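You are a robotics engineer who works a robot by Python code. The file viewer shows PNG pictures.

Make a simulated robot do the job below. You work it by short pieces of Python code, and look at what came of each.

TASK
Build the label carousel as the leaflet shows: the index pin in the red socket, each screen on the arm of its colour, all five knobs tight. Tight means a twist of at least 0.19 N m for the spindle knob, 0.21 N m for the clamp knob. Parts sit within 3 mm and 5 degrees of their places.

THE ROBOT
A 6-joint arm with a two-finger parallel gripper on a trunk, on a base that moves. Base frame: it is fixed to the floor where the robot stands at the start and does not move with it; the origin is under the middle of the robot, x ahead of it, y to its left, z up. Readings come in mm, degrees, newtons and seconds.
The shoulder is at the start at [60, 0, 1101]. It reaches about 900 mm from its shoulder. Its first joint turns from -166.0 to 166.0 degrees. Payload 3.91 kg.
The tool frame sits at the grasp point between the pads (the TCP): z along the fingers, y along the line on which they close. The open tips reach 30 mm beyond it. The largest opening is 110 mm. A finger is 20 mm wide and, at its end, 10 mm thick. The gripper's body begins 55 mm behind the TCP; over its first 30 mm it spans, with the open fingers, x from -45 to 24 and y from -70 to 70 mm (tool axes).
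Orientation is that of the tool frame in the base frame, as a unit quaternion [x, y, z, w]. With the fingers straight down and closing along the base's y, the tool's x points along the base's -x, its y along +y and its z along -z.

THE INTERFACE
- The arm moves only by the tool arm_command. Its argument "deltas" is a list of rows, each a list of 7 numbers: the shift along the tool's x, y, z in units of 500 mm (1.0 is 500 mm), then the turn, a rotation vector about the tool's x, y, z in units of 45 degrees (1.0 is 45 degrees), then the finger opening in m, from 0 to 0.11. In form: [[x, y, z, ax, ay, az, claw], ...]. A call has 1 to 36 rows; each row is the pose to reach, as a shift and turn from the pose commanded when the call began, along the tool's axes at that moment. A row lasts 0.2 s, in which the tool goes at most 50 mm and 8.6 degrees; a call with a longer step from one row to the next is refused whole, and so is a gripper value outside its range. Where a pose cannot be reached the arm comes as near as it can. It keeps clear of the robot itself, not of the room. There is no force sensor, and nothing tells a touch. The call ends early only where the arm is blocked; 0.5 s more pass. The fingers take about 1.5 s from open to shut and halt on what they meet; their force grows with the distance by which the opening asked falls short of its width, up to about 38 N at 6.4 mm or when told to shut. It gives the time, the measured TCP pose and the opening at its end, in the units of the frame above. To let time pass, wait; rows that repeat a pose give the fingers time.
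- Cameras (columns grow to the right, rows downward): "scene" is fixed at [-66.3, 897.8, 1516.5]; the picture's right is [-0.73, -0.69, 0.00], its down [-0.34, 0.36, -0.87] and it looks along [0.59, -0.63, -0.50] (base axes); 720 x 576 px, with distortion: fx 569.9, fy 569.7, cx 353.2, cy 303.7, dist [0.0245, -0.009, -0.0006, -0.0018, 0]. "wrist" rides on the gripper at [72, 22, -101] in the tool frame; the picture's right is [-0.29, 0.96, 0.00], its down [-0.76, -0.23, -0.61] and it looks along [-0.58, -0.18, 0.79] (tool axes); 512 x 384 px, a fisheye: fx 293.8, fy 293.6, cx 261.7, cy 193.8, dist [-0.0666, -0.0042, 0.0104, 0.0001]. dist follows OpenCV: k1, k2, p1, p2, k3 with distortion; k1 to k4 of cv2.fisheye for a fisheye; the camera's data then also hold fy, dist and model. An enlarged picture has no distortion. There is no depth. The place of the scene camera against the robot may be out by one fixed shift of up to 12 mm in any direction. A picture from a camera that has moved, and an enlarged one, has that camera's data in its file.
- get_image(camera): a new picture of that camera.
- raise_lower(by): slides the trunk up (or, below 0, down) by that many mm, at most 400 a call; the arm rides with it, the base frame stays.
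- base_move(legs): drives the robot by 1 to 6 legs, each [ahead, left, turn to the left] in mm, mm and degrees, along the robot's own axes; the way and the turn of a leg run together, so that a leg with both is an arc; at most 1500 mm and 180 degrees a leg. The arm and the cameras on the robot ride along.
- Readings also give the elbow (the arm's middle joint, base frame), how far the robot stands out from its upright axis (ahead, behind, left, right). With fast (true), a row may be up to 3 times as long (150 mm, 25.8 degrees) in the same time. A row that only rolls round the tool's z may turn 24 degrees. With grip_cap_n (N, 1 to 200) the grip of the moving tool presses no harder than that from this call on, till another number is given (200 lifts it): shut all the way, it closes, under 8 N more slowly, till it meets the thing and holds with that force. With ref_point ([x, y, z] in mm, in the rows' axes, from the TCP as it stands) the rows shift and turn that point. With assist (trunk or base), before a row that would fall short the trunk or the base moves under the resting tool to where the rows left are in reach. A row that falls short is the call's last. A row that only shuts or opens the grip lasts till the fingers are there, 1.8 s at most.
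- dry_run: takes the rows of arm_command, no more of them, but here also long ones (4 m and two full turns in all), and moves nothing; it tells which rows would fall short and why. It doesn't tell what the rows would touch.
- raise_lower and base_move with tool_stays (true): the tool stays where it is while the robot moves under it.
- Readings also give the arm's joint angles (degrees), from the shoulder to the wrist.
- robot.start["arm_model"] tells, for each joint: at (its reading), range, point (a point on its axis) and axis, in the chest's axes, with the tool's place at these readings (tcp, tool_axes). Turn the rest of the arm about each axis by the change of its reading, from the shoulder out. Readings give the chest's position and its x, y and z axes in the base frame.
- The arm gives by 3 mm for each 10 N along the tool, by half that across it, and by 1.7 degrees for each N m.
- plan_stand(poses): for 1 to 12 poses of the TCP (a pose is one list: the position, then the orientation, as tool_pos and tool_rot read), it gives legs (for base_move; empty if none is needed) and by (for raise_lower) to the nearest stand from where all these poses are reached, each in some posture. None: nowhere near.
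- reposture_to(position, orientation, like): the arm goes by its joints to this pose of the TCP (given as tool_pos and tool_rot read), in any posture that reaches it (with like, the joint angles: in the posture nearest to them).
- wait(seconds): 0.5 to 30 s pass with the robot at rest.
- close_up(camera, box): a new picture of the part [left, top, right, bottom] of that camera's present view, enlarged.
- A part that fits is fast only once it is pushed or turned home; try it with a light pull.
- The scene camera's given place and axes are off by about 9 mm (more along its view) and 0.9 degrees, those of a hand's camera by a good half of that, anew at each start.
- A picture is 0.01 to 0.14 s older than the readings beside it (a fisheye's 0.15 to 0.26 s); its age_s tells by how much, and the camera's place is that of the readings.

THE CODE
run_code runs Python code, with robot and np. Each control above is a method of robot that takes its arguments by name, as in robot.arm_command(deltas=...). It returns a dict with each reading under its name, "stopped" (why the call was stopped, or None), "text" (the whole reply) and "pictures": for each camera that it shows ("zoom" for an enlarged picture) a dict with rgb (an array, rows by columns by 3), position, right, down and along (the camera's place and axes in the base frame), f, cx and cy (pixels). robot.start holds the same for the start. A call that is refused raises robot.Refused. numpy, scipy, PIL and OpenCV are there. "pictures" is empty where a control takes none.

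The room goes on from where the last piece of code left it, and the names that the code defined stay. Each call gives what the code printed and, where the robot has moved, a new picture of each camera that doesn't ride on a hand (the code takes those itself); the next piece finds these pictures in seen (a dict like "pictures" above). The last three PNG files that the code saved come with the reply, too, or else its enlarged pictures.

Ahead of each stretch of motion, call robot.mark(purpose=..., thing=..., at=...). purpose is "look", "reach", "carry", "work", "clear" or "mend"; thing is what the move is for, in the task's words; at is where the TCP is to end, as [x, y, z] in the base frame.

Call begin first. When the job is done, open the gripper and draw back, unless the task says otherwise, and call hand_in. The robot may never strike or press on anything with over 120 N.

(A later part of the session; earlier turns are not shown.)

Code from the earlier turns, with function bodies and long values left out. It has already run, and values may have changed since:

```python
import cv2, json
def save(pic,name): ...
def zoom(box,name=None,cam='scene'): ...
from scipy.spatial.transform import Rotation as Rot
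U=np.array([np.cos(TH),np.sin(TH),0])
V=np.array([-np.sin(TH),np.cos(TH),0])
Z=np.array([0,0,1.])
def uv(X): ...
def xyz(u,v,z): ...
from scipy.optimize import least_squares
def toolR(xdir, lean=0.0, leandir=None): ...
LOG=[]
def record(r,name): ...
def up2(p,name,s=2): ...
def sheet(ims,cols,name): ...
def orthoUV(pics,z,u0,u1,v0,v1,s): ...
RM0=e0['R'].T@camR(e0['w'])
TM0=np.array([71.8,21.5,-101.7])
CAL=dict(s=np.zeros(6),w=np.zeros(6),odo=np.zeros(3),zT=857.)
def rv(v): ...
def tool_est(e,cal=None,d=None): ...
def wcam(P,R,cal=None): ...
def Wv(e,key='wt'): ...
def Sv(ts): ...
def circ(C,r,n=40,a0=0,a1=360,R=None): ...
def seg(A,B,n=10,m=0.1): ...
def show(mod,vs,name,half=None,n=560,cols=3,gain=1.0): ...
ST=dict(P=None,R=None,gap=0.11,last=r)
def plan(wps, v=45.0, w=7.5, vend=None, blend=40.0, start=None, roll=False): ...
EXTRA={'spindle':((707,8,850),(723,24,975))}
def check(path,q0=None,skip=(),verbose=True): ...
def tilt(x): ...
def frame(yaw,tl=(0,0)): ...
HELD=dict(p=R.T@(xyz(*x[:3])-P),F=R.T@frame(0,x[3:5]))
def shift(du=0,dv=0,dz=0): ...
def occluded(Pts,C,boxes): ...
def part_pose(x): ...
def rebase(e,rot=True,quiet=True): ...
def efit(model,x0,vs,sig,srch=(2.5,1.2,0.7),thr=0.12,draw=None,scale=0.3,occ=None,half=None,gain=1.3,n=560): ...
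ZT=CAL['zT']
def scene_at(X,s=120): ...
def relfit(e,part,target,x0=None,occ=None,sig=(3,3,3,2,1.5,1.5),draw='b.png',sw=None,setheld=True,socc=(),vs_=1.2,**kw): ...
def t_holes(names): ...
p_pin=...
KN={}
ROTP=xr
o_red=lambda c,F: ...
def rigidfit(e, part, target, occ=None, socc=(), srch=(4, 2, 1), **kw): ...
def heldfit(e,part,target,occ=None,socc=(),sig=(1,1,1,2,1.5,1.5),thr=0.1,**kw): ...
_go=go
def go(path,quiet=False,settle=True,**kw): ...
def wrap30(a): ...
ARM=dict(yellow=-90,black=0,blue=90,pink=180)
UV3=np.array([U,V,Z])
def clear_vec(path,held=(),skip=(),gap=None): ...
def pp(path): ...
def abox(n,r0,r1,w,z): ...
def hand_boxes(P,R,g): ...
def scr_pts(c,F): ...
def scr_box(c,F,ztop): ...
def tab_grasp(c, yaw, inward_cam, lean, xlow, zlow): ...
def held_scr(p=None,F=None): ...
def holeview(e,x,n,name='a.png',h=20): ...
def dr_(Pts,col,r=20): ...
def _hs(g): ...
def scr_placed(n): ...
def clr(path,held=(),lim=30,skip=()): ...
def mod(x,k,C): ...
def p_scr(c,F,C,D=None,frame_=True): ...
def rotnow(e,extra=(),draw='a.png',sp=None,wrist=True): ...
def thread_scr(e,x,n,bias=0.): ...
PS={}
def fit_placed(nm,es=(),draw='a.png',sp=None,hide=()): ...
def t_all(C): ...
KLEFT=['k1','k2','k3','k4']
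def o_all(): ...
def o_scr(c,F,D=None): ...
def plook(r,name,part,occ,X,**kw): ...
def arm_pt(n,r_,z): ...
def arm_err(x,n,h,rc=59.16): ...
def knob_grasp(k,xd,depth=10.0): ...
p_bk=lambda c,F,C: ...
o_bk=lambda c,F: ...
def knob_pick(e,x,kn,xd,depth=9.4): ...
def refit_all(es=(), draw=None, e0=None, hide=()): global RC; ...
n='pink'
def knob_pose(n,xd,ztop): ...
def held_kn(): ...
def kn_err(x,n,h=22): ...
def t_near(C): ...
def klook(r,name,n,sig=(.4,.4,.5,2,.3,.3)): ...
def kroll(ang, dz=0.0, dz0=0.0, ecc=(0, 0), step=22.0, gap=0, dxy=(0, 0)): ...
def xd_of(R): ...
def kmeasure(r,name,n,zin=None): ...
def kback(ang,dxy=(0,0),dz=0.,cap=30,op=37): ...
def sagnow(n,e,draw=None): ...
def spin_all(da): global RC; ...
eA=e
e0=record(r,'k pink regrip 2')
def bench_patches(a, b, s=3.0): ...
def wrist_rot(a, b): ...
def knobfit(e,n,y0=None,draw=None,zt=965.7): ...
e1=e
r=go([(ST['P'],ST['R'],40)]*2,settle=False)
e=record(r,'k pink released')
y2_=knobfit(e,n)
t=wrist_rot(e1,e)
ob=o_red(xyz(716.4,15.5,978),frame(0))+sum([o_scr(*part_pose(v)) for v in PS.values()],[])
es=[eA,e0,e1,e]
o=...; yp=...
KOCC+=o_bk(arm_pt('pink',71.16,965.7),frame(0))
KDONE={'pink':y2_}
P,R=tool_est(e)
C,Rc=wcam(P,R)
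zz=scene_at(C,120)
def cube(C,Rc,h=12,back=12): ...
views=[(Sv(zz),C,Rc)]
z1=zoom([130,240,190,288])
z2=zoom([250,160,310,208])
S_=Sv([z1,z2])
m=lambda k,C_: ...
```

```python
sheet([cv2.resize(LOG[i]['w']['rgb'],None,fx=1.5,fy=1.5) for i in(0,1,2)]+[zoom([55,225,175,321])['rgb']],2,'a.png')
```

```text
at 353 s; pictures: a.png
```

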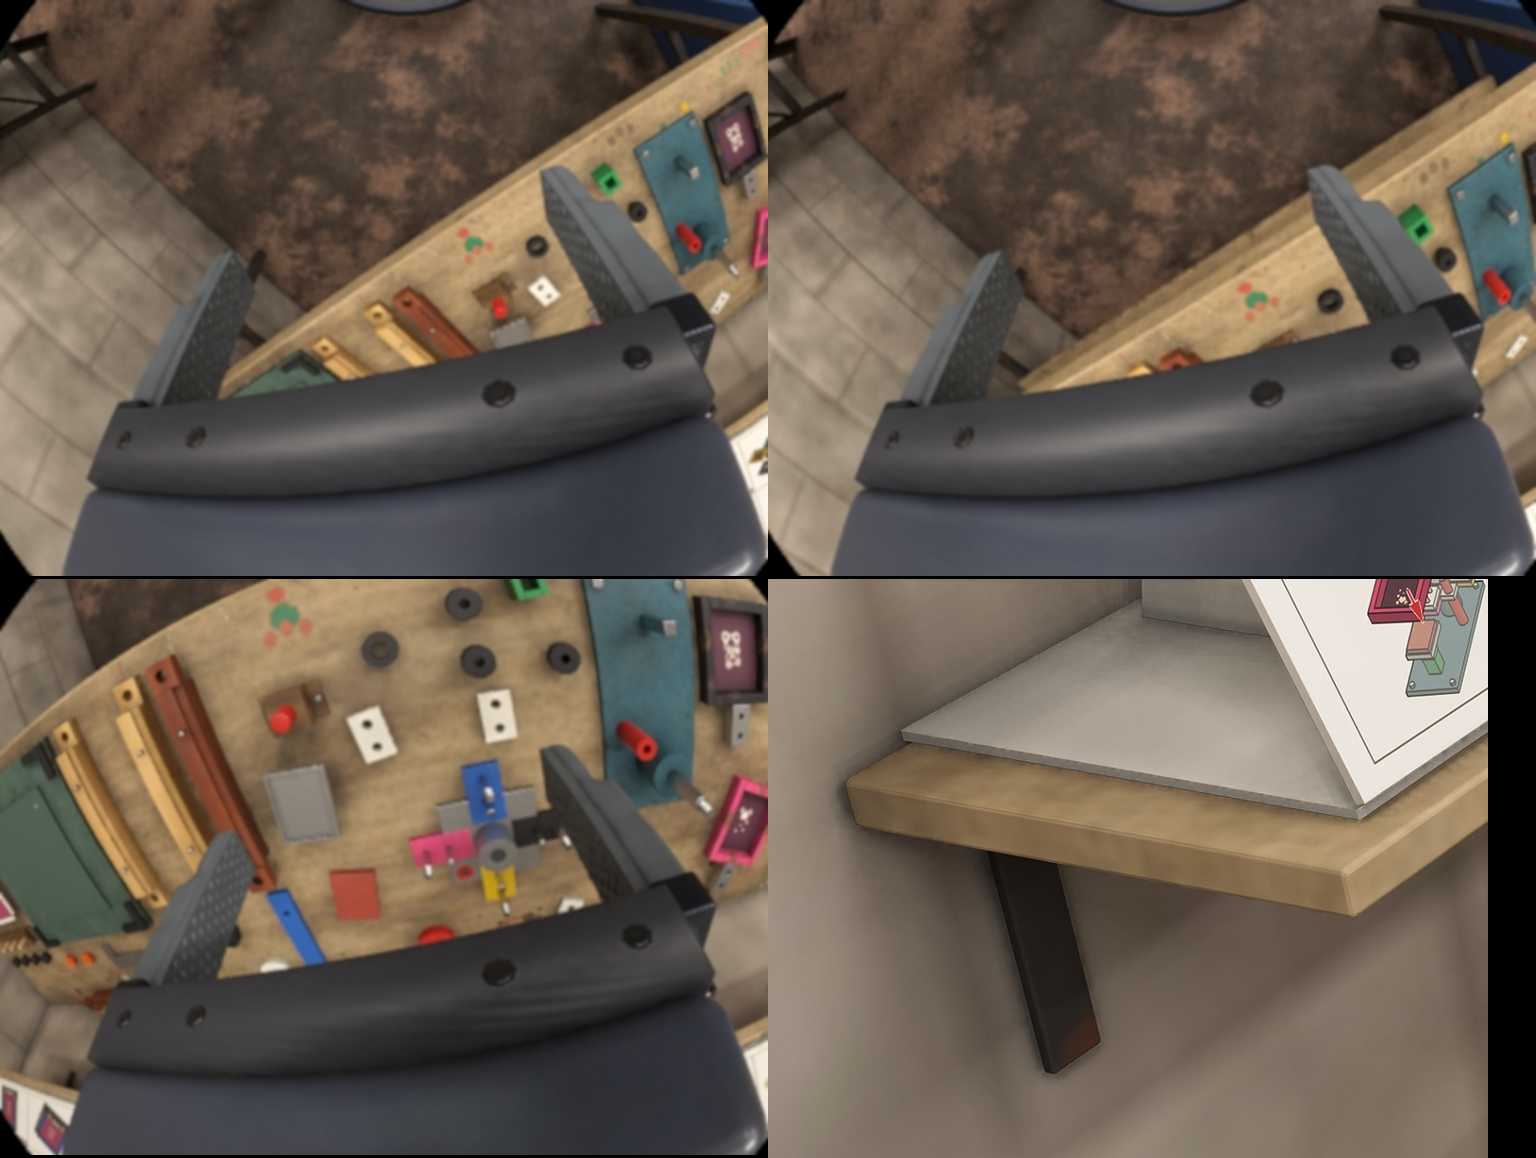

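```python
_hs1=_hs;CAMC=TM0+CAL['w'][:3];CAMR=rv(CAL['w'][3:])@RM0
CAMS=[(tuple(CAMC+CAMR@np.array([i*8,j*8,k*8-19])),5.,'cam') for i in(-1,0,1) for j in(-1,0,1) for k in(-1,0,1) if abs(i)+abs(j)+abs(k)>=2]+[((r_*.956,r_*.292,z),q,'cam') for r_,z,q in((84,-138,4),(75,-143,4),(60,-141,4),(45,-138,4),(45,-122,8),(60,-120,8),(72,-119,8))]
def _hs(g): return [h for h in _hs1(g) if h[2]!='cam']+CAMS+[((-41,0,-113),5,'body')]
def reboxes():
    for k in ARM:
        EXTRA['in '+k]=abox(k,43,51.2,4,943);EXTRA['sp '+k]=abox(k,35,83.2,15,923.5);EXTRA['tab '+k]=abox(k,35,86,15,945);EXTRA['frame '+k]=abox(k,85.3,205.5,55,941.3);EXTRA['frame '+k][0][2]=914
        EXTRA['stud '+k]=abox(k,56,86.2,15,966) if k in KDONE else abox(k,67,75.2,4,958)
reboxes()
def knob_pose(n,xd,ztop,tl=(0,0)):
    R=tilt(ROTP[4:6]*0.5+np.array(tl))@toolR(xd);return arm_pt(n,71.16,ztop)-R@HELD['p'],R
HELD['p']=np.array([0,0,20.])
for zt in(984,971,965.7):
    pth=[(*knob_pose('black',xd,zt,(0,-1.5)),37) for xd in (np.arange(302,91,-15) if zt<980 else [302,290])];clr(pth,lim=20)
check(pth,q0=np.array([-14,33,0,76,0,66,-105.]))
kn='k1';Pg,Rg,xd=knob_grasp(kn,200,10);Pp=Pg+24*Z;P0=ST['P'];R0=ST['R'];print(xd);clr([(Pg,Rg,44)],skip=('lying k1',))
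path=plan([(P0+26*Z,None,None,15),(xyz(600,-110,1000),toolR(150),44,45),(Pp+25*Z,rv([0,0,-12])@Rg,44,45),(Pp,Rg,44,22)],blend=20)
c=check(path);pp(path)
```

```text
{'shelf': (7, 1), 'leaflet': (5, 0), 'knob': (17, 1)}
{'shelf': (7, 14), 'leaflet': (5, 0), 'knob': (13, 3), 'stud black': (14, 0), 'in black': (17, 3), 'tab black': (15, 3), 'frame black': (19, 9)}
{'shelf': (8, 0), 'leaflet': (5, 0), 'knob': (13, 3), 'stud black': (12, 0), 'in black': (12, 3), 'tab black': (10, 3), 'frame black': (14, 9)}
15 rows; bad 0 q end [-14.  33.  71.  -0.  75. 103.] j5 min 66.0 j6 -107.0 103.0 dq [ 0.  0.  5.  0.  9. 15.] {'shelf': (7.5, 'flange', 0), 'leaflet': (10.9, 'flange', 14), 'leaflet hi': (51.7, 'wrist', 11), 'knob': (12.9, 'finger', 3), 'stud black': (12.3, 'finger', 12), 'sq': (38.6, 'finger', 1), 'armU': (38.6, 'finger', 1), 'armV': (47.2, 'finger', 3), 'in yellow': (52.9, 'finger', 13), 'sp yellow': (50.0, 'finger', 1), 'in black': (11.6, 'finger', 1), 'sp black': (31.1, 'finger', 1), 'tab black': (9.6, 'finger', 1), 'frame black': (14.1, 'finger', 9), 'tab yellow': (38.8, 'finger', 1), 'frame yellow': (54.4, 'finger', 10), 'tab blue': (37.2, 'finger', 4), 'sp blue': (48.7, 'finger', 4), 'in blue': (52.5, 'finger', 4), 'frame blue': (59.4, 'finger', 7)}
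200.92591470518178
{'frame yellow': (16, 0), 'lying k2': (20, 0)}
21 rows; bad 0 q end [ 10.  10. 117.   0.  53. -29.] j5 min 53.0 j6 -29.0 128.0 dq [2. 2. 1. 0. 3. 9.] {'knob': (11.7, 'finger', 0), 'pin': (25.2, 'finger', 0), 'tray': (38.7, 'finger', 0), 'stud pink': (1.1, 'finger', 0), 'sq': (41.7, 'finger', 0), 'armU': (41.7, 'finger', 0), 'armV': (48.9, 'finger', 0), 'in yellow': (52.4, 'finger', 0), 'sp yellow': (50.1, 'finger', 0), 'in blue': (57.8, 'finger', 0), 'sp blue': (55.0, 'finger', 0), 'in pink': (14.7, 'finger', 0), 'sp pink': (34.2, 'finger', 0), 'tab pink': (12.7, 'finger', 0), 'frame pink': (16.3, 'finger', 0), 'tab yellow': (37.4, 'finger', 0), 'tab blue': (43.7, 'finger', 0), 'stud yellow': (57.2, 'finger', 6), 'frame yellow': (33.5, 'finger', 9), 'lying k1': (15.2, 'finger', 20), 'lying k2': (26.2, 'finger', 20)}
645 19 988 x74 | 645 19 1000 x74 | 643 13 1008 x77 | 639 2 1008 x84 | 635 -10 1007 x91 | 630 -22 1006 x98 | 626 -34 1005 x105 | 622 -46 1004 x113 | 617 -59 1003 x120 | 613 -71 1002 x127 | 609 -83 1001 x134 | 604 -96 1000 x141 | 601 -107 997 x149 | 598 -117 990 x156 | 596 -126 979 x163 | 594 -135 968 x170 | 592 -144 957 x177 | 590 -153 946 x184 | 588 -157 933 x192 | 588 -158 919 x198 | 588 -158 915 x200
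at 353 s; pictures: none, as the robot has not moved
```

```python
def knob_hover(path,kn,Pg,ncl=3):
    _go(path[:ncl],quiet=True)
    robot.mark(purpose='reach',thing='black clamp knob',at=Pg.tolist())
    r=go(path[ncl:]);e=record(r,kn+' hover');s=KN[kn];e['sp']=scene_at(xyz(*s[:3]));KLEFT.remove(kn)
    x=relfit(e,p_bk,lambda C:t_holes([k for k in KLEFT if k!='k4']),x0=[*s[:4],0,0],occ=o_bk,socc=o_all(),sig=(.3,.3,.1,2,.01,.01),setheld=False,vs_=2,srch=(5,2.5,1.2,.7),thr=.08);up2(e['w'],'a.png');return e,x
e,x=knob_hover(path,kn,Pg)
```

```text
t 357.7 uvz [ 587.1 -158.8  914.3] gap 44.1 q [10.2, 9.6, 0.0, 117.1, 0.4, 53.0, -29.8] stop None
  read-cmd [-1.7 -0.7 -0.9] [ 0.3  -0.13 -0.23]
part [ 588.89 -158.04  871.13    5.51   -0.      0.  ] view shift [ 0.07 -0.19 -0.59 -0.    0.01  0.  ] {'n': [68, 23], 'inl': 0.87, 'rms': 0.16} in tool [-0.69  0.62 43.38] est-cmd [-0.5 -0.9 -0.6]
at 358 s; pictures: scene, b.png, a.png
```

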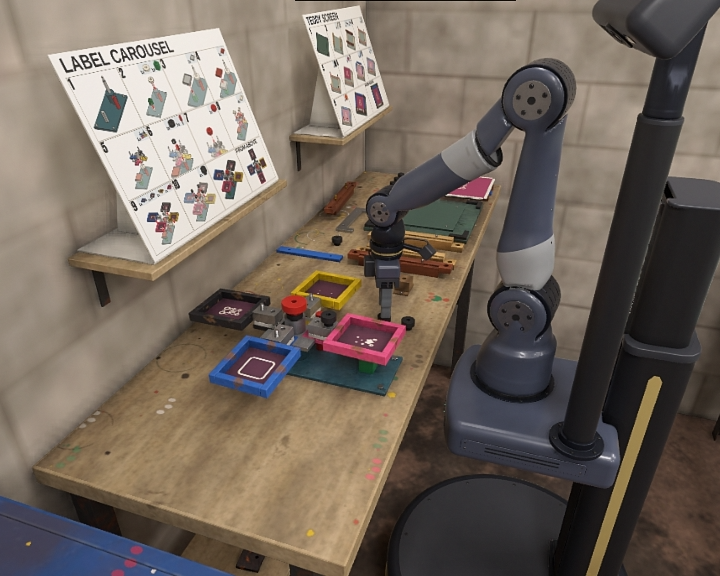

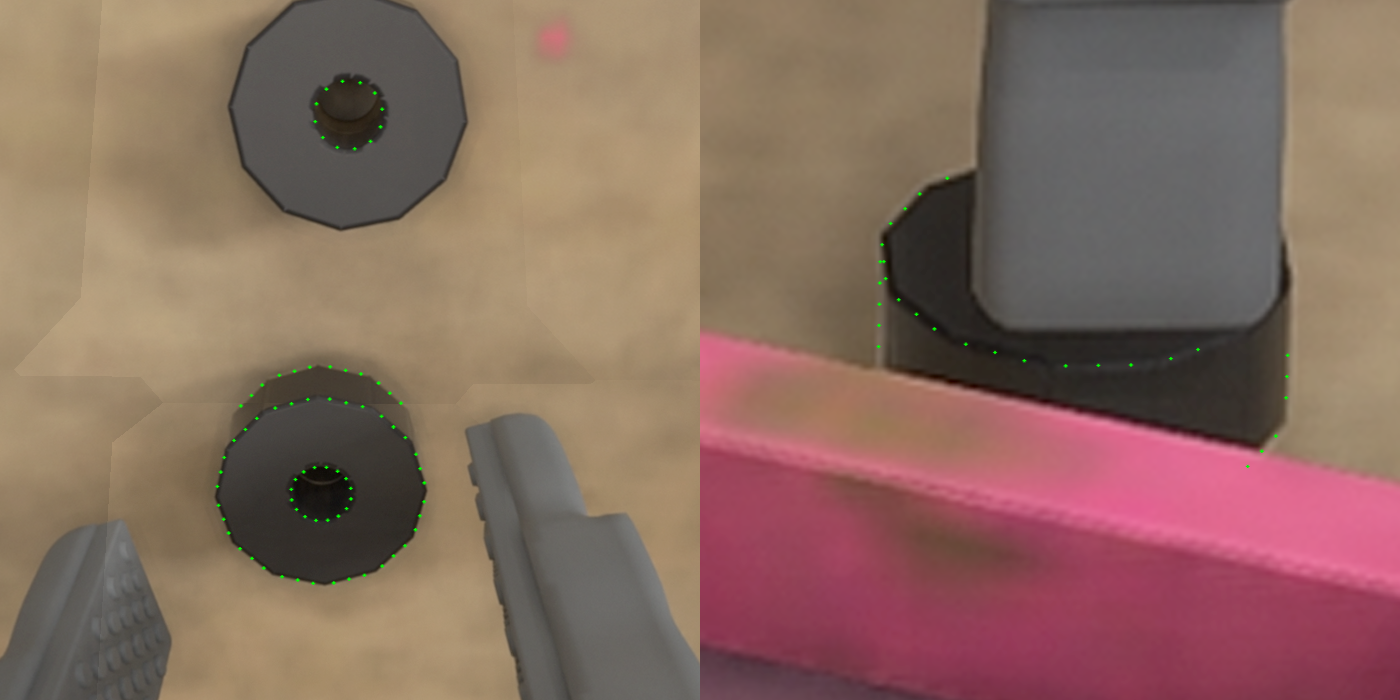

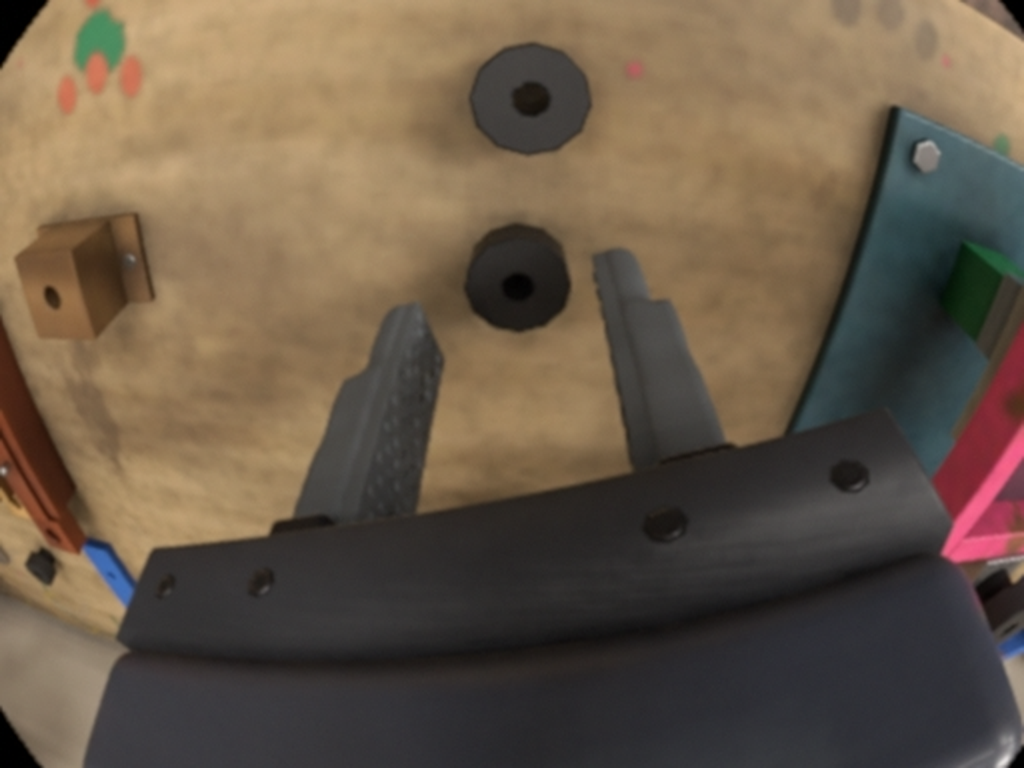

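```python
e,x=knob_pick(e,x,kn,xd,13.0)
refit_all();reboxes()
n='black';rebase(e);P0=ST['P'];TL=(0,-1.5)
Ph,Rh=knob_pose(n,300,957.6+22+4,TL);print(uv(Ph))
path=plan([(P0+35*Z,None,None,18),(xyz(625,-140,992),toolR(228),None,40),(xyz(752,-62,1002),tilt(TL)@toolR(284),None,40),(Ph+1*Z,Rh,None,18),(Ph,Rh,None,4)],blend=25)
c=check(path);m=clr(path,held_kn());pp(path);d,ks=clear_vec(path,held_kn());print(d[:,ks.index('shelf')].round())
```

```text
t 359.8 uvz [ 588.8 -156.7  888.3] gap 28.0 q [9.6, 13.8, 0.0, 118.5, -0.1, 47.9, -28.8] stop None
  read-cmd [-0.   1.3  0.2] [-0.23  0.28  0.18]
part [ 589.13 -157.96  871.14    5.13    0.01   -0.06] view shift [ 1.26 -0.01 -0.36 -0.01  0.01 -0.  ] {'n': [57, 20], 'inl': 0.88, 'rms': 0.14} in tool [ 1.15 -0.16 16.86] est-cmd [ 1.4  0.7 -0.1]
rotor [716.61  15.39 915.35 -93.07  -0.14   0.02] {'n': [43, 107, 123, 85, 127], 'inl': 0.89, 'rms': 0.15}
   pink radial,side,lift,yaw,roll,sag [-0.17  0.07  0.28 -0.43 -0.07  0.03]
   black radial,side,lift,yaw,roll,sag [-0.22 -0.07  0.95  0.06  0.13  2.46]
   yellow radial,side,lift,yaw,roll,sag [-0.45 -0.2   0.95  0.06 -0.05  2.76]
   blue radial,side,lift,yaw,roll,sag [-0.6   0.18  1.13  0.04 -0.12  2.36]
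[ 786.5   12.6 1000.4]
19 rows; bad 0 q end [ -14.   32.   70.   -0.   77. -105.] j5 min 48.0 j6 -105.0 -29.0 dq [2. 2. 3. 0. 4. 6.] {'frame pink': (51.6, 'body', 0), 'frame yellow': (14.2, 'finger', 5), 'lying k2': (22.7, 'finger', 0), 'stud yellow': (14.2, 'finger', 12), 'tab yellow': (24.1, 'finger', 11), 'armV': (53.0, 'finger', 11), 'sp yellow': (45.8, 'finger', 11), 'pin': (53.8, 'finger', 11), 'in yellow': (35.9, 'finger', 14), 'shelf': (9.6, 'body', 15), 'leaflet': (11.7, 'flange', 18), 'knob': (11.2, 'finger', 16), 'frame black': (29.0, 'finger', 18), 'stud black': (14.1, 'finger', 17), 'sq': (53.5, 'finger', 18), 'tab black': (24.5, 'finger', 18), 'in black': (26.5, 'finger', 18), 'sp black': (46.0, 'finger', 18), 'armU': (53.5, 'finger', 18), 'leaflet hi': (49.0, 'wrist', 18), 'tab blue': (55.3, 'finger', 18)}
{'shelf': (10, 15), 'leaflet': (6, 18), 'knob': (11, 16), 'stud yellow': (14, 12), 'stud black': (2, 18), 'in black': (23, 17), 'tab black': (15, 18), 'frame black': (20, 18), 'tab yellow': (16, 12), 'frame yellow': (12, 7), 'lying k2': (23, 0)}
590 -157 893 x200 | 590 -157 910 x200 | 594 -155 928 x203 | 602 -151 946 x210 | 611 -146 965 x217 | 621 -141 982 x224 | 635 -133 991 x232 | 651 -123 994 x239 | 668 -113 995 x247 | 685 -103 996 x254 | 701 -92 998 x261 | 718 -82 999 x269 | 735 -72 1000 x276 | 749 -60 1001 x282 | 759 -45 1001 x287 | 767 -29 1001 x290 | 774 -13 1001 x294 | 781 2 1001 x297 | 786 12 1000 x299
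[191. 190. 187. 180. 167. 149. 130. 111.  93.  77.  61.  47.  30.  18.  11.  10.  10.  10.  11.]
at 360 s; pictures: scene, b.png, a.png
```

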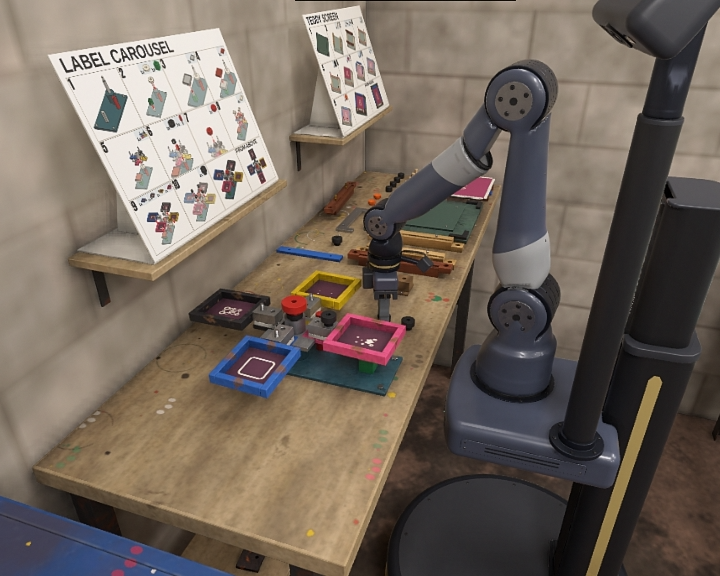

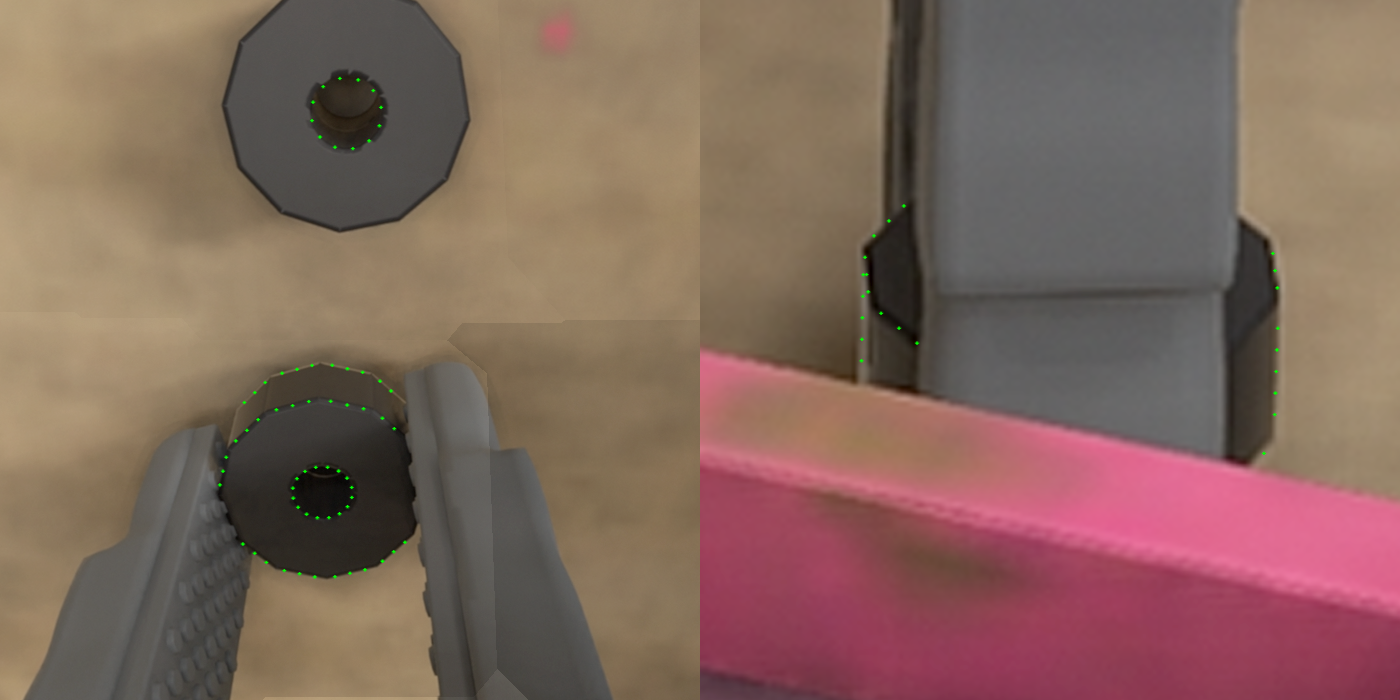

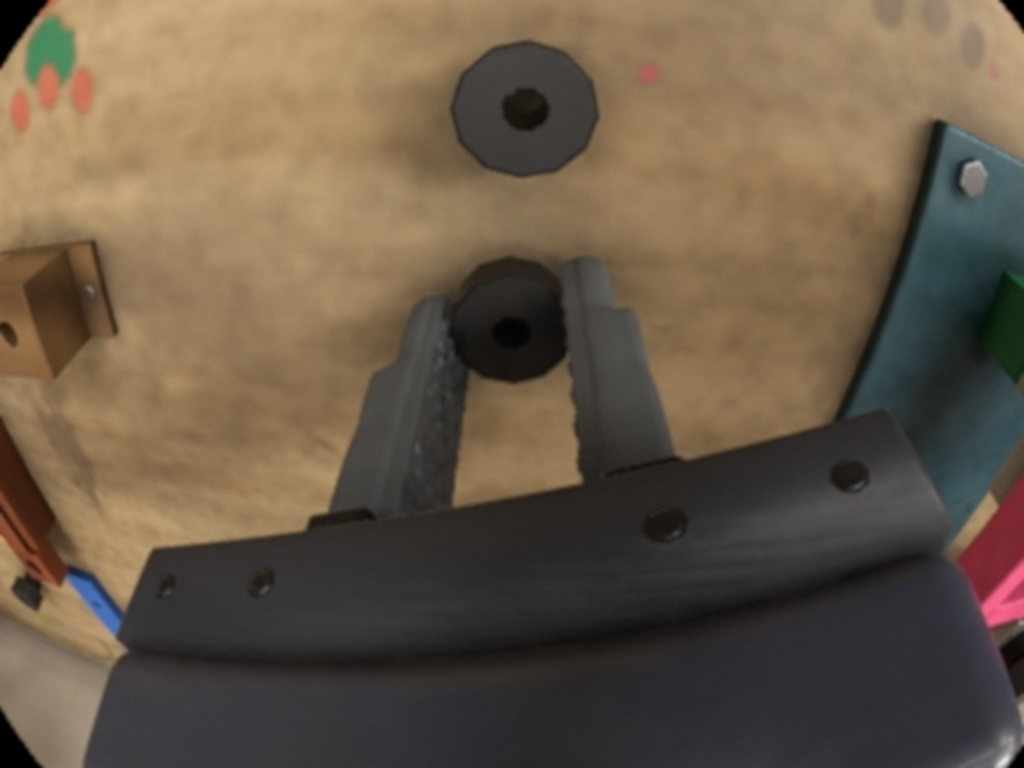

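```python
robot.mark(purpose='carry',thing='black clamp knob',at=(Ph-13*Z).tolist())
r=go(path);e,x=klook(r,'k over black',n);du,dv,zb=kn_err(x,n);up2(e['w'],'a.png');save(scene_at(xyz(800,15,1100),150),'c.png')
P,R=tool_est(e);clr([(P,R,28)],lim=20)
```

```text
t 365.0 uvz [ 787.3   10.  1002.3] gap 28.0 q [-13.6, 31.9, 0.0, 69.9, -0.4, 76.5, -104.6] stop None
  read-cmd [ 0.8 -2.6  1.9] [ 0.1  -0.01 -0.29]
rigid [789.7   10.9  983.92 104.     0.44  -1.47] [ 1.24  1.22 -1.98  0.07  0.18 -0.15] {'n': [247, 7], 'inl': 0.7, 'rms': 0.18}
part [789.71  10.22 985.26 104.63   0.2   -1.58] view shift [ 0.01  0.   -0.09  0.03  0.03 -0.01] {'n': [290, 49], 'inl': 0.76, 'rms': 0.17} in tool [ 1.78  0.15 15.42] est-cmd [ 2.  -0.8  0.2]
   black knob: du 2.64 dv -1.38 bottom z 963.27 top z 985.26 tilt [ 0.2  -1.58]
{'shelf': (9, 0), 'leaflet': (4, 0), 'stud black': (16, 0)}
at 365 s; pictures: scene, b.png, a.png, c.png
```

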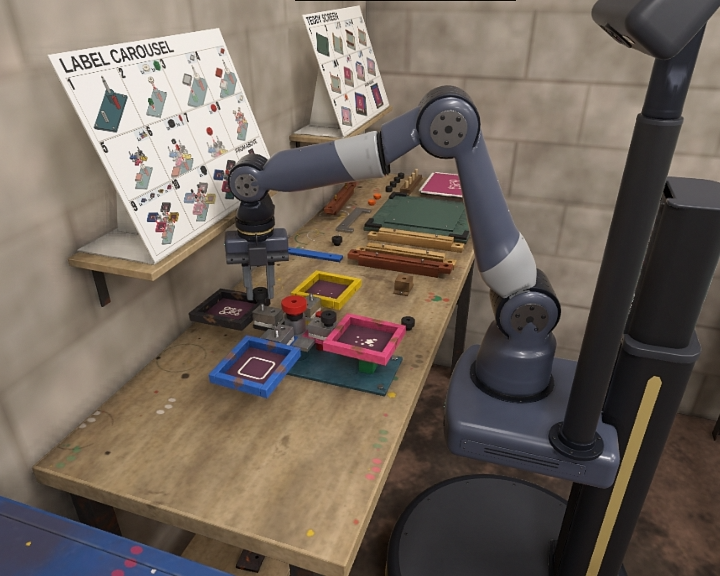

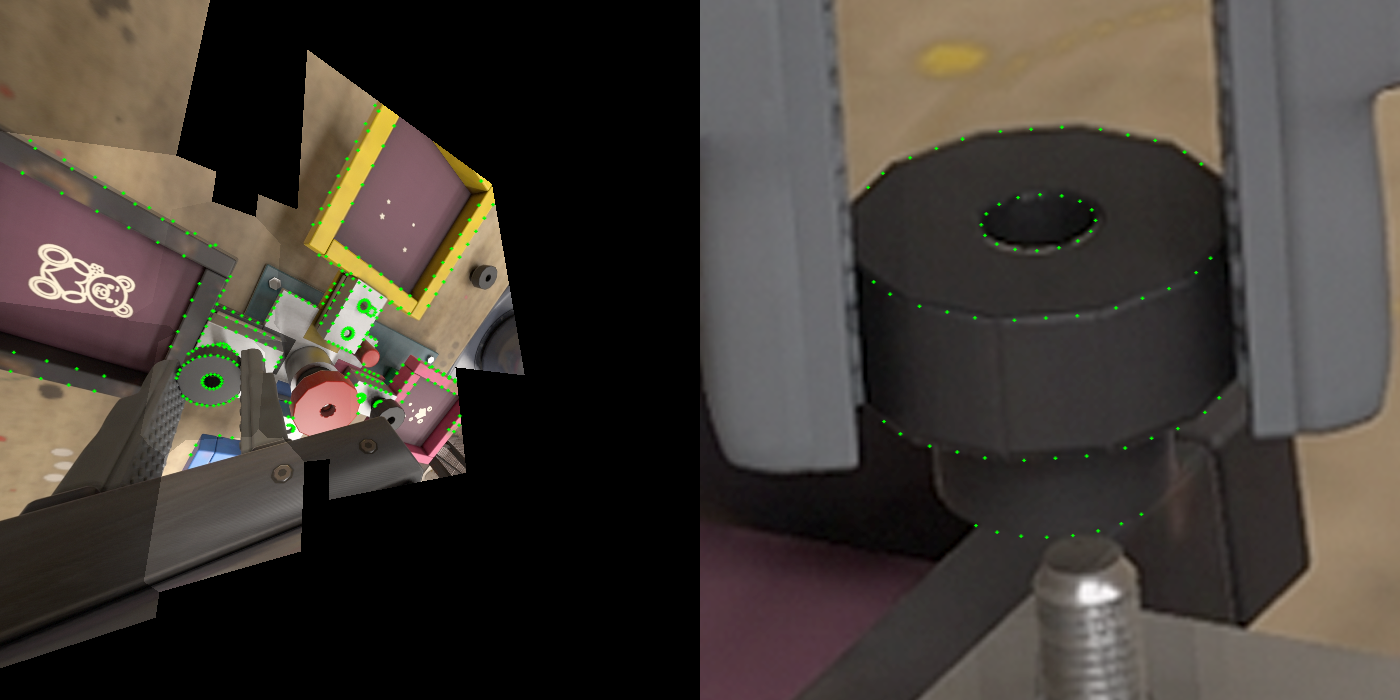

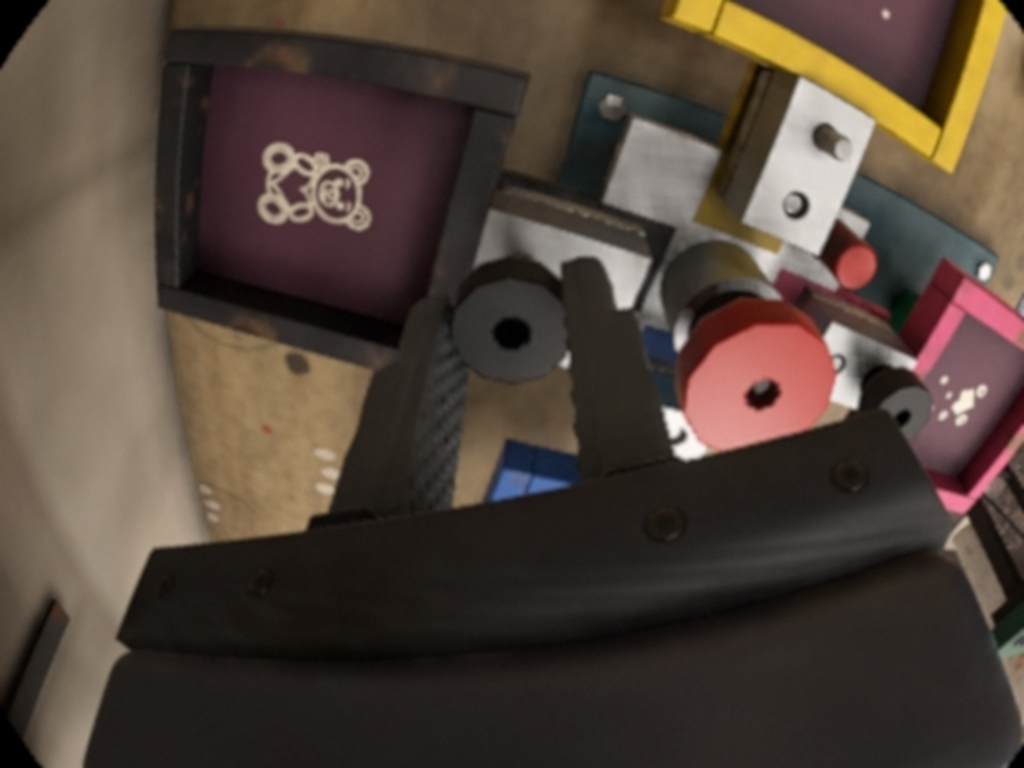

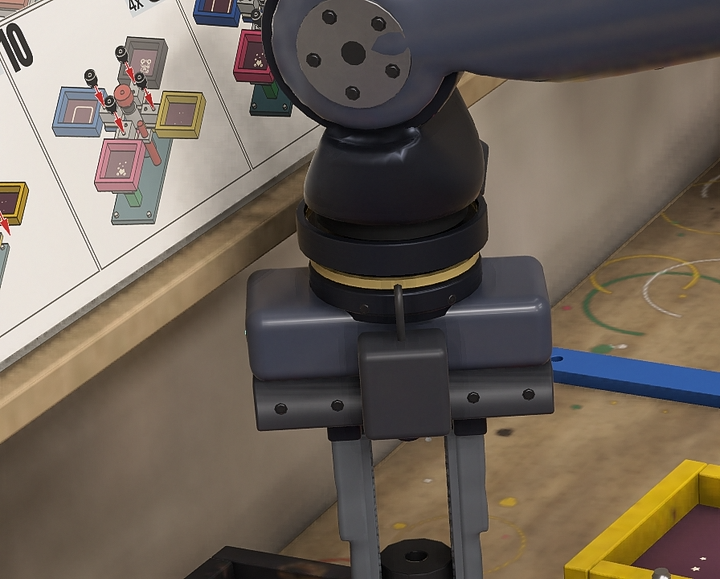

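```python
refit_all([e],hide=o_bk(*part_pose(x)))
for it in range(2):
    xr_,o=rigidfit(e,None,t_near,socc=o_all()+o_bk(*part_pose(x)),srch=(1.5,.7),thr=.08);print(xr_,o)
x=relfit(e,p_bk,t_near,x0=x,occ=o_bk,socc=o_all(),sig=(1,1,1,2,.3,.3),thr=.08,srch=(1.2,.7));du,dv,zb=kn_err(x,n)
P,R=tool_est(e)
def fing(P,R,g): return [seg(P+R@[a,s*g/2,30],P+R@[a,s*(g/2+9),30],5,.1) for s in(-1,1) for a in(-10,10)]
show(lambda k,C:fing(P,R,29)+[circ(arm_pt(n,71.16,957.6),3,16)],[Sv(e['sp'])],'a.png',n=800,half=35,gain=1.5)
```

```text
rotor [716.62  15.5  915.34 -92.93  -0.03  -0.1 ] {'n': [49, 109, 117, 101, 128, 280], 'inl': 0.89, 'rms': 0.16}
   pink radial,side,lift,yaw,roll,sag [-0.23  0.21  0.21 -0.65  0.   -0.18]
   black radial,side,lift,yaw,roll,sag [-0.26 -0.08  0.84 -0.24  0.03  2.65]
   yellow radial,side,lift,yaw,roll,sag [-0.22 -0.26  1.   -0.2  -0.07  2.57]
   blue radial,side,lift,yaw,roll,sag [-0.39  0.17  1.24 -0.04  0.02  2.41]
[-0.04  0.04 -0.   -0.02 -0.03  0.  ] {'n': [285, 0], 'inl': 0.87, 'rms': 0.16}
[ 0.    0.02 -0.   -0.02 -0.01  0.  ] {'n': [285, 0], 'inl': 0.87, 'rms': 0.15}
part [789.7   10.01 985.34 104.17   0.29  -1.49] view shift [ 0.04  0.01  0.03 -0.01  0.    0.  ] {'n': [324, 50], 'inl': 0.84, 'rms': 0.16} in tool [ 1.99  0.19 15.19] est-cmd [ 1.9 -0.8  0.1]
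   black knob: du 2.65 dv -1.76 bottom z 963.35 top z 985.34 tilt [ 0.29 -1.49]
at 365 s; pictures: b.png, a.png
```

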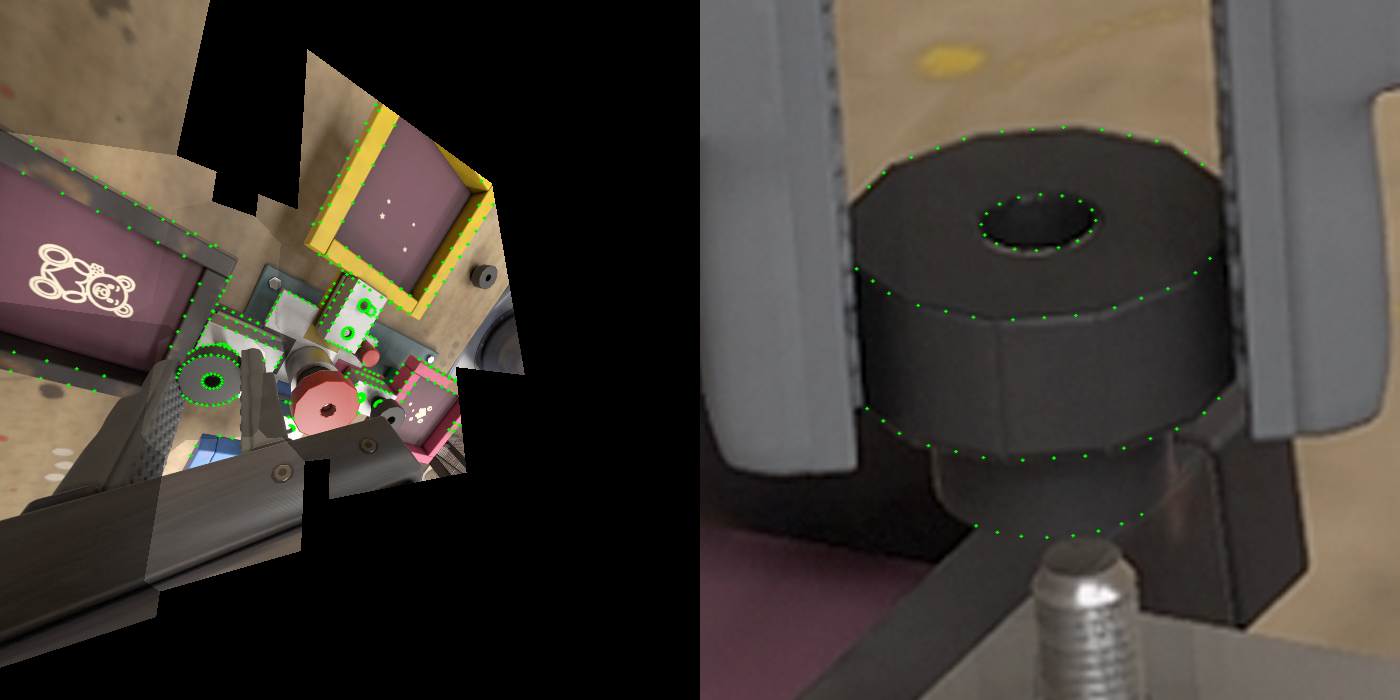

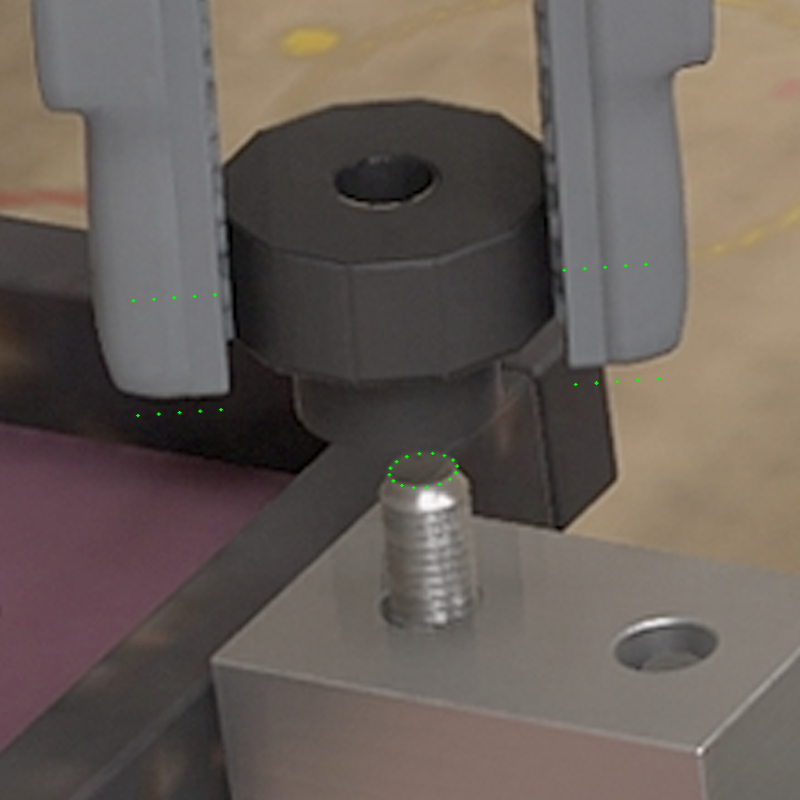

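```python
def k_to_tip(n,x,du,dv,zb,TL=(0,0),g=0.7):
    Rv=tilt(-0.5*(x[4:6]-ROTP[4:6]-np.array(TL)))@ST['R'];P1=shift(-g*du,-g*dv,0)
    r=go(plan([(P1+(min(959.8,zb-.3)-zb)*Z,Rv,None,3.5),(P1+(957.7-zb)*Z,Rv,None,2.5)],blend=.5));e,x=klook(r,'k on tip '+n,n,sig=(.6,.6,.8,2,.3,.3));return (e,x,*kn_err(x,n))
e,x,du,dv,zb=k_to_tip(n,x,du,dv,zb,TL)
```

```text
t 366.3 uvz [784.2  13.3 996.2] gap 28.0 q [-13.9, 32.0, 0.0, 70.9, -0.5, 75.5, -104.3] stop None
  read-cmd [-0.5 -0.5  1.4] [ 0.19 -0.01 -0.3 ]
rigid [787.79  11.68 979.97 104.21   0.23  -1.4 ] [ 1.87  1.12 -1.95 -0.08  0.07 -0.13] {'n': [220, 12], 'inl': 0.71, 'rms': 0.17}
part [787.9   12.27 979.38 104.14   0.28  -1.33] view shift [ 0.23 -0.26  0.86  0.1  -0.11 -0.05] {'n': [310, 54], 'inl': 0.84, 'rms': 0.14} in tool [ 1.16 -0.05 16.64] est-cmd [ 2.1 -0.6  1.2]
   black knob: du 0.79 dv 0.50 bottom z 957.38 top z 979.38 tilt [ 0.28 -1.33]
at 366 s; pictures: scene, b.png
```

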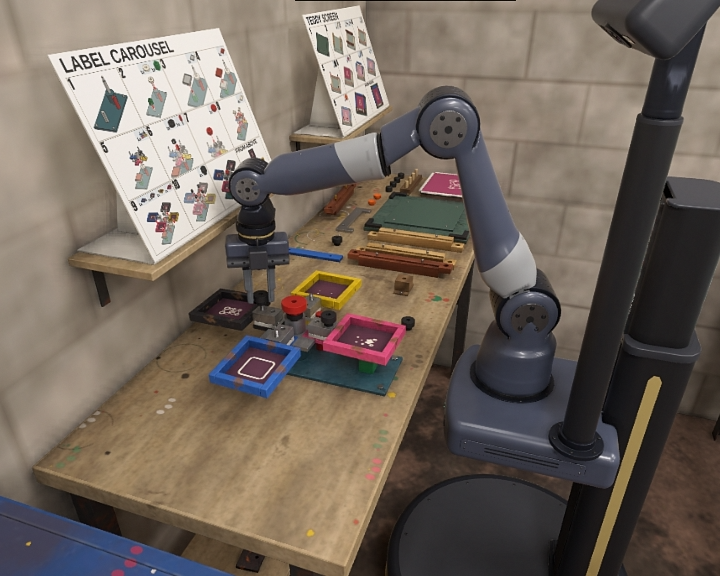

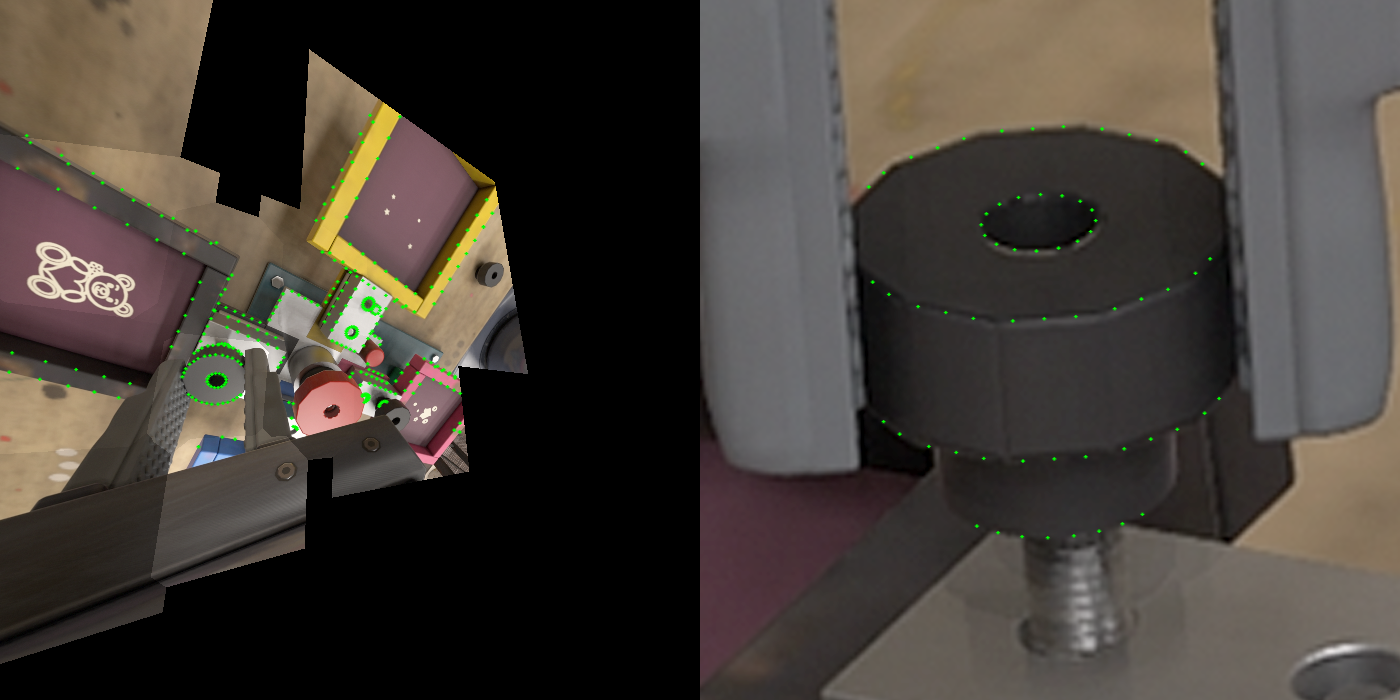

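```python
def k_slide(n,du,dv,zb,zt=950.5):
    P1=shift(-0.85*du,-0.85*dv,0)
    r=go(plan([(P1,None,None,2),(P1+(zt-zb)*Z,None,None,2.5)],blend=.3));e,x=klook(r,'k down '+n,n,sig=(.6,.6,.8,2,.3,.3));return (e,x,*kn_err(x,n))
e,x,du,dv,zb=k_slide(n,du,dv,zb)
```

```text
t 367.8 uvz [783.4  12.2 988.6] gap 28.0 q [-13.9, 32.2, 0.0, 71.9, -0.5, 74.2, -104.4] stop None
  read-cmd [-0.6 -1.2  0.7] [ 0.19 -0.01 -0.3 ]
rigid [787.12  11.7  972.   104.07   0.36  -1.32] [ 2.29  0.9  -0.81  0.11  0.05 -0.17] {'n': [233, 50], 'inl': 0.84, 'rms': 0.17}
part [787.03  11.56 972.17 104.42   0.36  -1.34] view shift [-0.12  0.06 -0.18  0.01 -0.03 -0.02] {'n': [297, 54], 'inl': 0.86, 'rms': 0.14} in tool [ 1.35  0.02 16.29] est-cmd [ 1.9 -0.7  0.5]
   black knob: du -0.08 dv -0.19 bottom z 950.18 top z 972.17 tilt [ 0.36 -1.34]
at 368 s; pictures: scene, b.png
```

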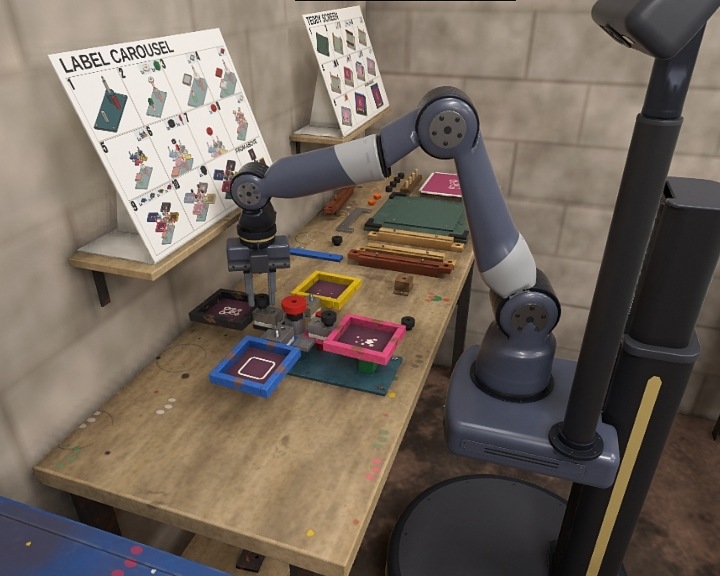

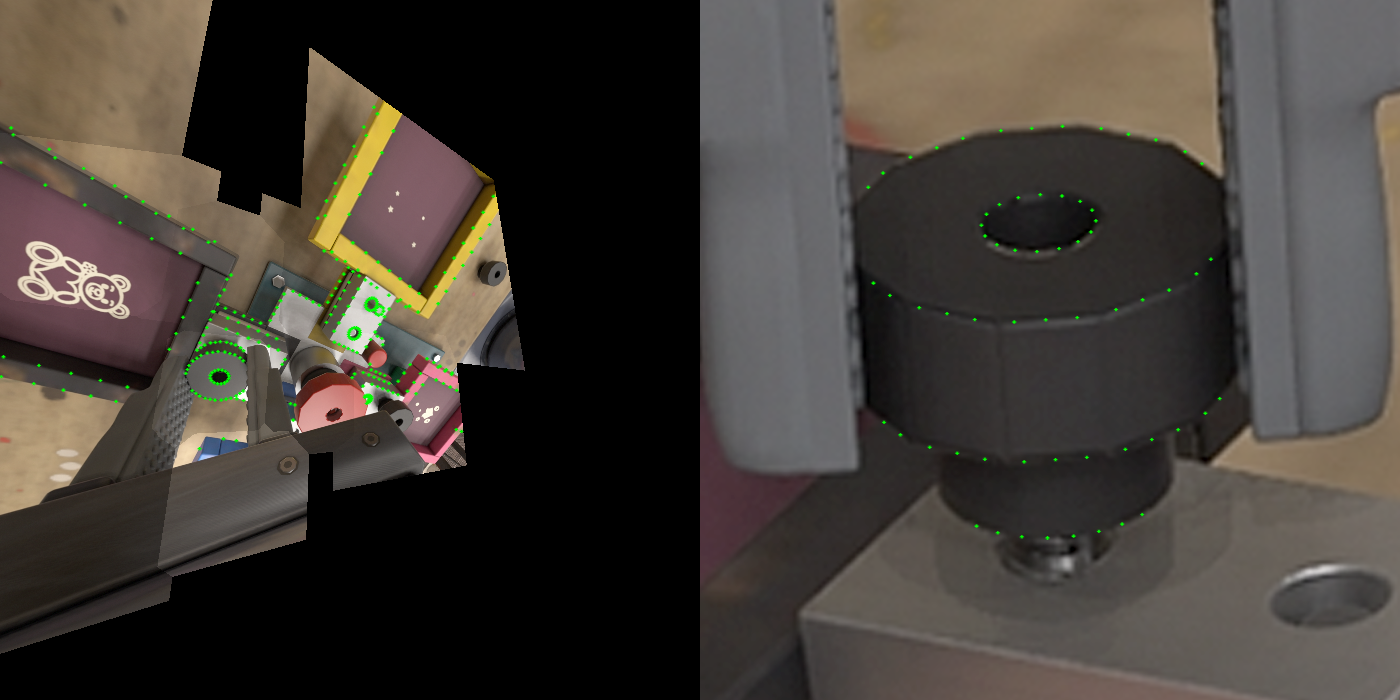

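```python
def kmeasure(r,name,n,zin=None,ecc=(0,0)):
    e=record(r,name);e['sp']=scene_at(arm_pt(n,71.16,960));P,R=tool_est(e)
    HELD.update(p=np.array([*ecc,HELD['p'][2] if zin is None else zin]),F=R.T@frame(xd_of(R)-105))
    x=heldfit(e,p_bk,t_near,occ=o_bk,socc=o_all(),sig=(.6,.6,1.5,10,.5,.5),thr=.08);P,R=tool_est(e);ax=(P+R@[0,0,HELD['p'][2]+6]-arm_pt(n,71.16,958))@UV3.T;e['ax']=ax[:2]
    print('   knob top %.2f  knob-vs-hand %.1f  gap %.2f  hand off stud %s  tool tilt %s j6 %.0f'%(x[2],wrap30(x[3]-(xd_of(R)-105)),e['gap'],ax[:2].round(2),np.degrees([R[:,2]@V,-R[:,2]@U]).round(2),r['joint angles'][6]));return e,x
robot.mark(purpose='work',thing='black clamp knob',at=(ST['P']-3*Z).tolist())
ecc=(1.25,0);off=tool_est(e)[0]-ST['P']
path=kroll(-210,0.73,0.4,ecc);m=clr([(p+off-1.6*Z,R,28) for p,R,g in path],lim=16)
d,ks=clear_vec([(p+off-1.6*Z,R,28) for p,R,g in path]);print(d[:,ks.index('shelf')].round())
if d[:,ks.index('shelf')].min()>5:
    _go([(shift(0,0,-1.6),ST['R'],0)],quiet=True)
    try: r=go(kroll(-210,0.73,0.4,ecc))
    except robot.Refused as ex: print(ex);r=go(kroll(-210,0.73,0.4,ecc,step=8))
    e,x=kmeasure(r,'k black stroke 1',n,ecc=ecc);save(scene_at(xyz(800,40,1100),150),'c.png')
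```

```text
{'shelf': (7, 10), 'leaflet': (5, 5), 'stud black': (8, 8), 'in black': (12, 10), 'tab black': (10, 10), 'frame black': (14, 8)}
[9. 8. 8. 8. 7. 7. 7. 7. 8. 8. 7.]
t 371.2 uvz [785.4   9.5 987.6] gap 27.3 q [-13.6, 32.2, 0.0, 72.2, -0.5, 73.8, 105.4] stop None
  read-cmd [ 0.8 -1.6  2.4] [ 0.29 -0.17 -0.26]
rigid [787.58  11.29 969.9  -15.51   0.15   0.63] [ 1.73  0.48 -0.39 -0.11  0.64 -0.15] {'n': [238, 39], 'inl': 0.78, 'rms': 0.2}
part [787.5   11.22 970.05 -18.48   0.45   0.27] view shift [ 0.08  0.01 -0.15 -0.03  0.09  0.  ] {'n': [337, 43], 'inl': 0.83, 'rms': 0.18} in tool [ 1.16 -0.13 15.98] est-cmd [ 2.6 -1.1  0.8]
   knob top 970.05  knob-vs-hand -3.0  gap 27.30  hand off stud [ 0.12 -1.82]  tool tilt [ 0.12 -1.17] j6 105
at 371 s; pictures: scene, b.png, c.png
```

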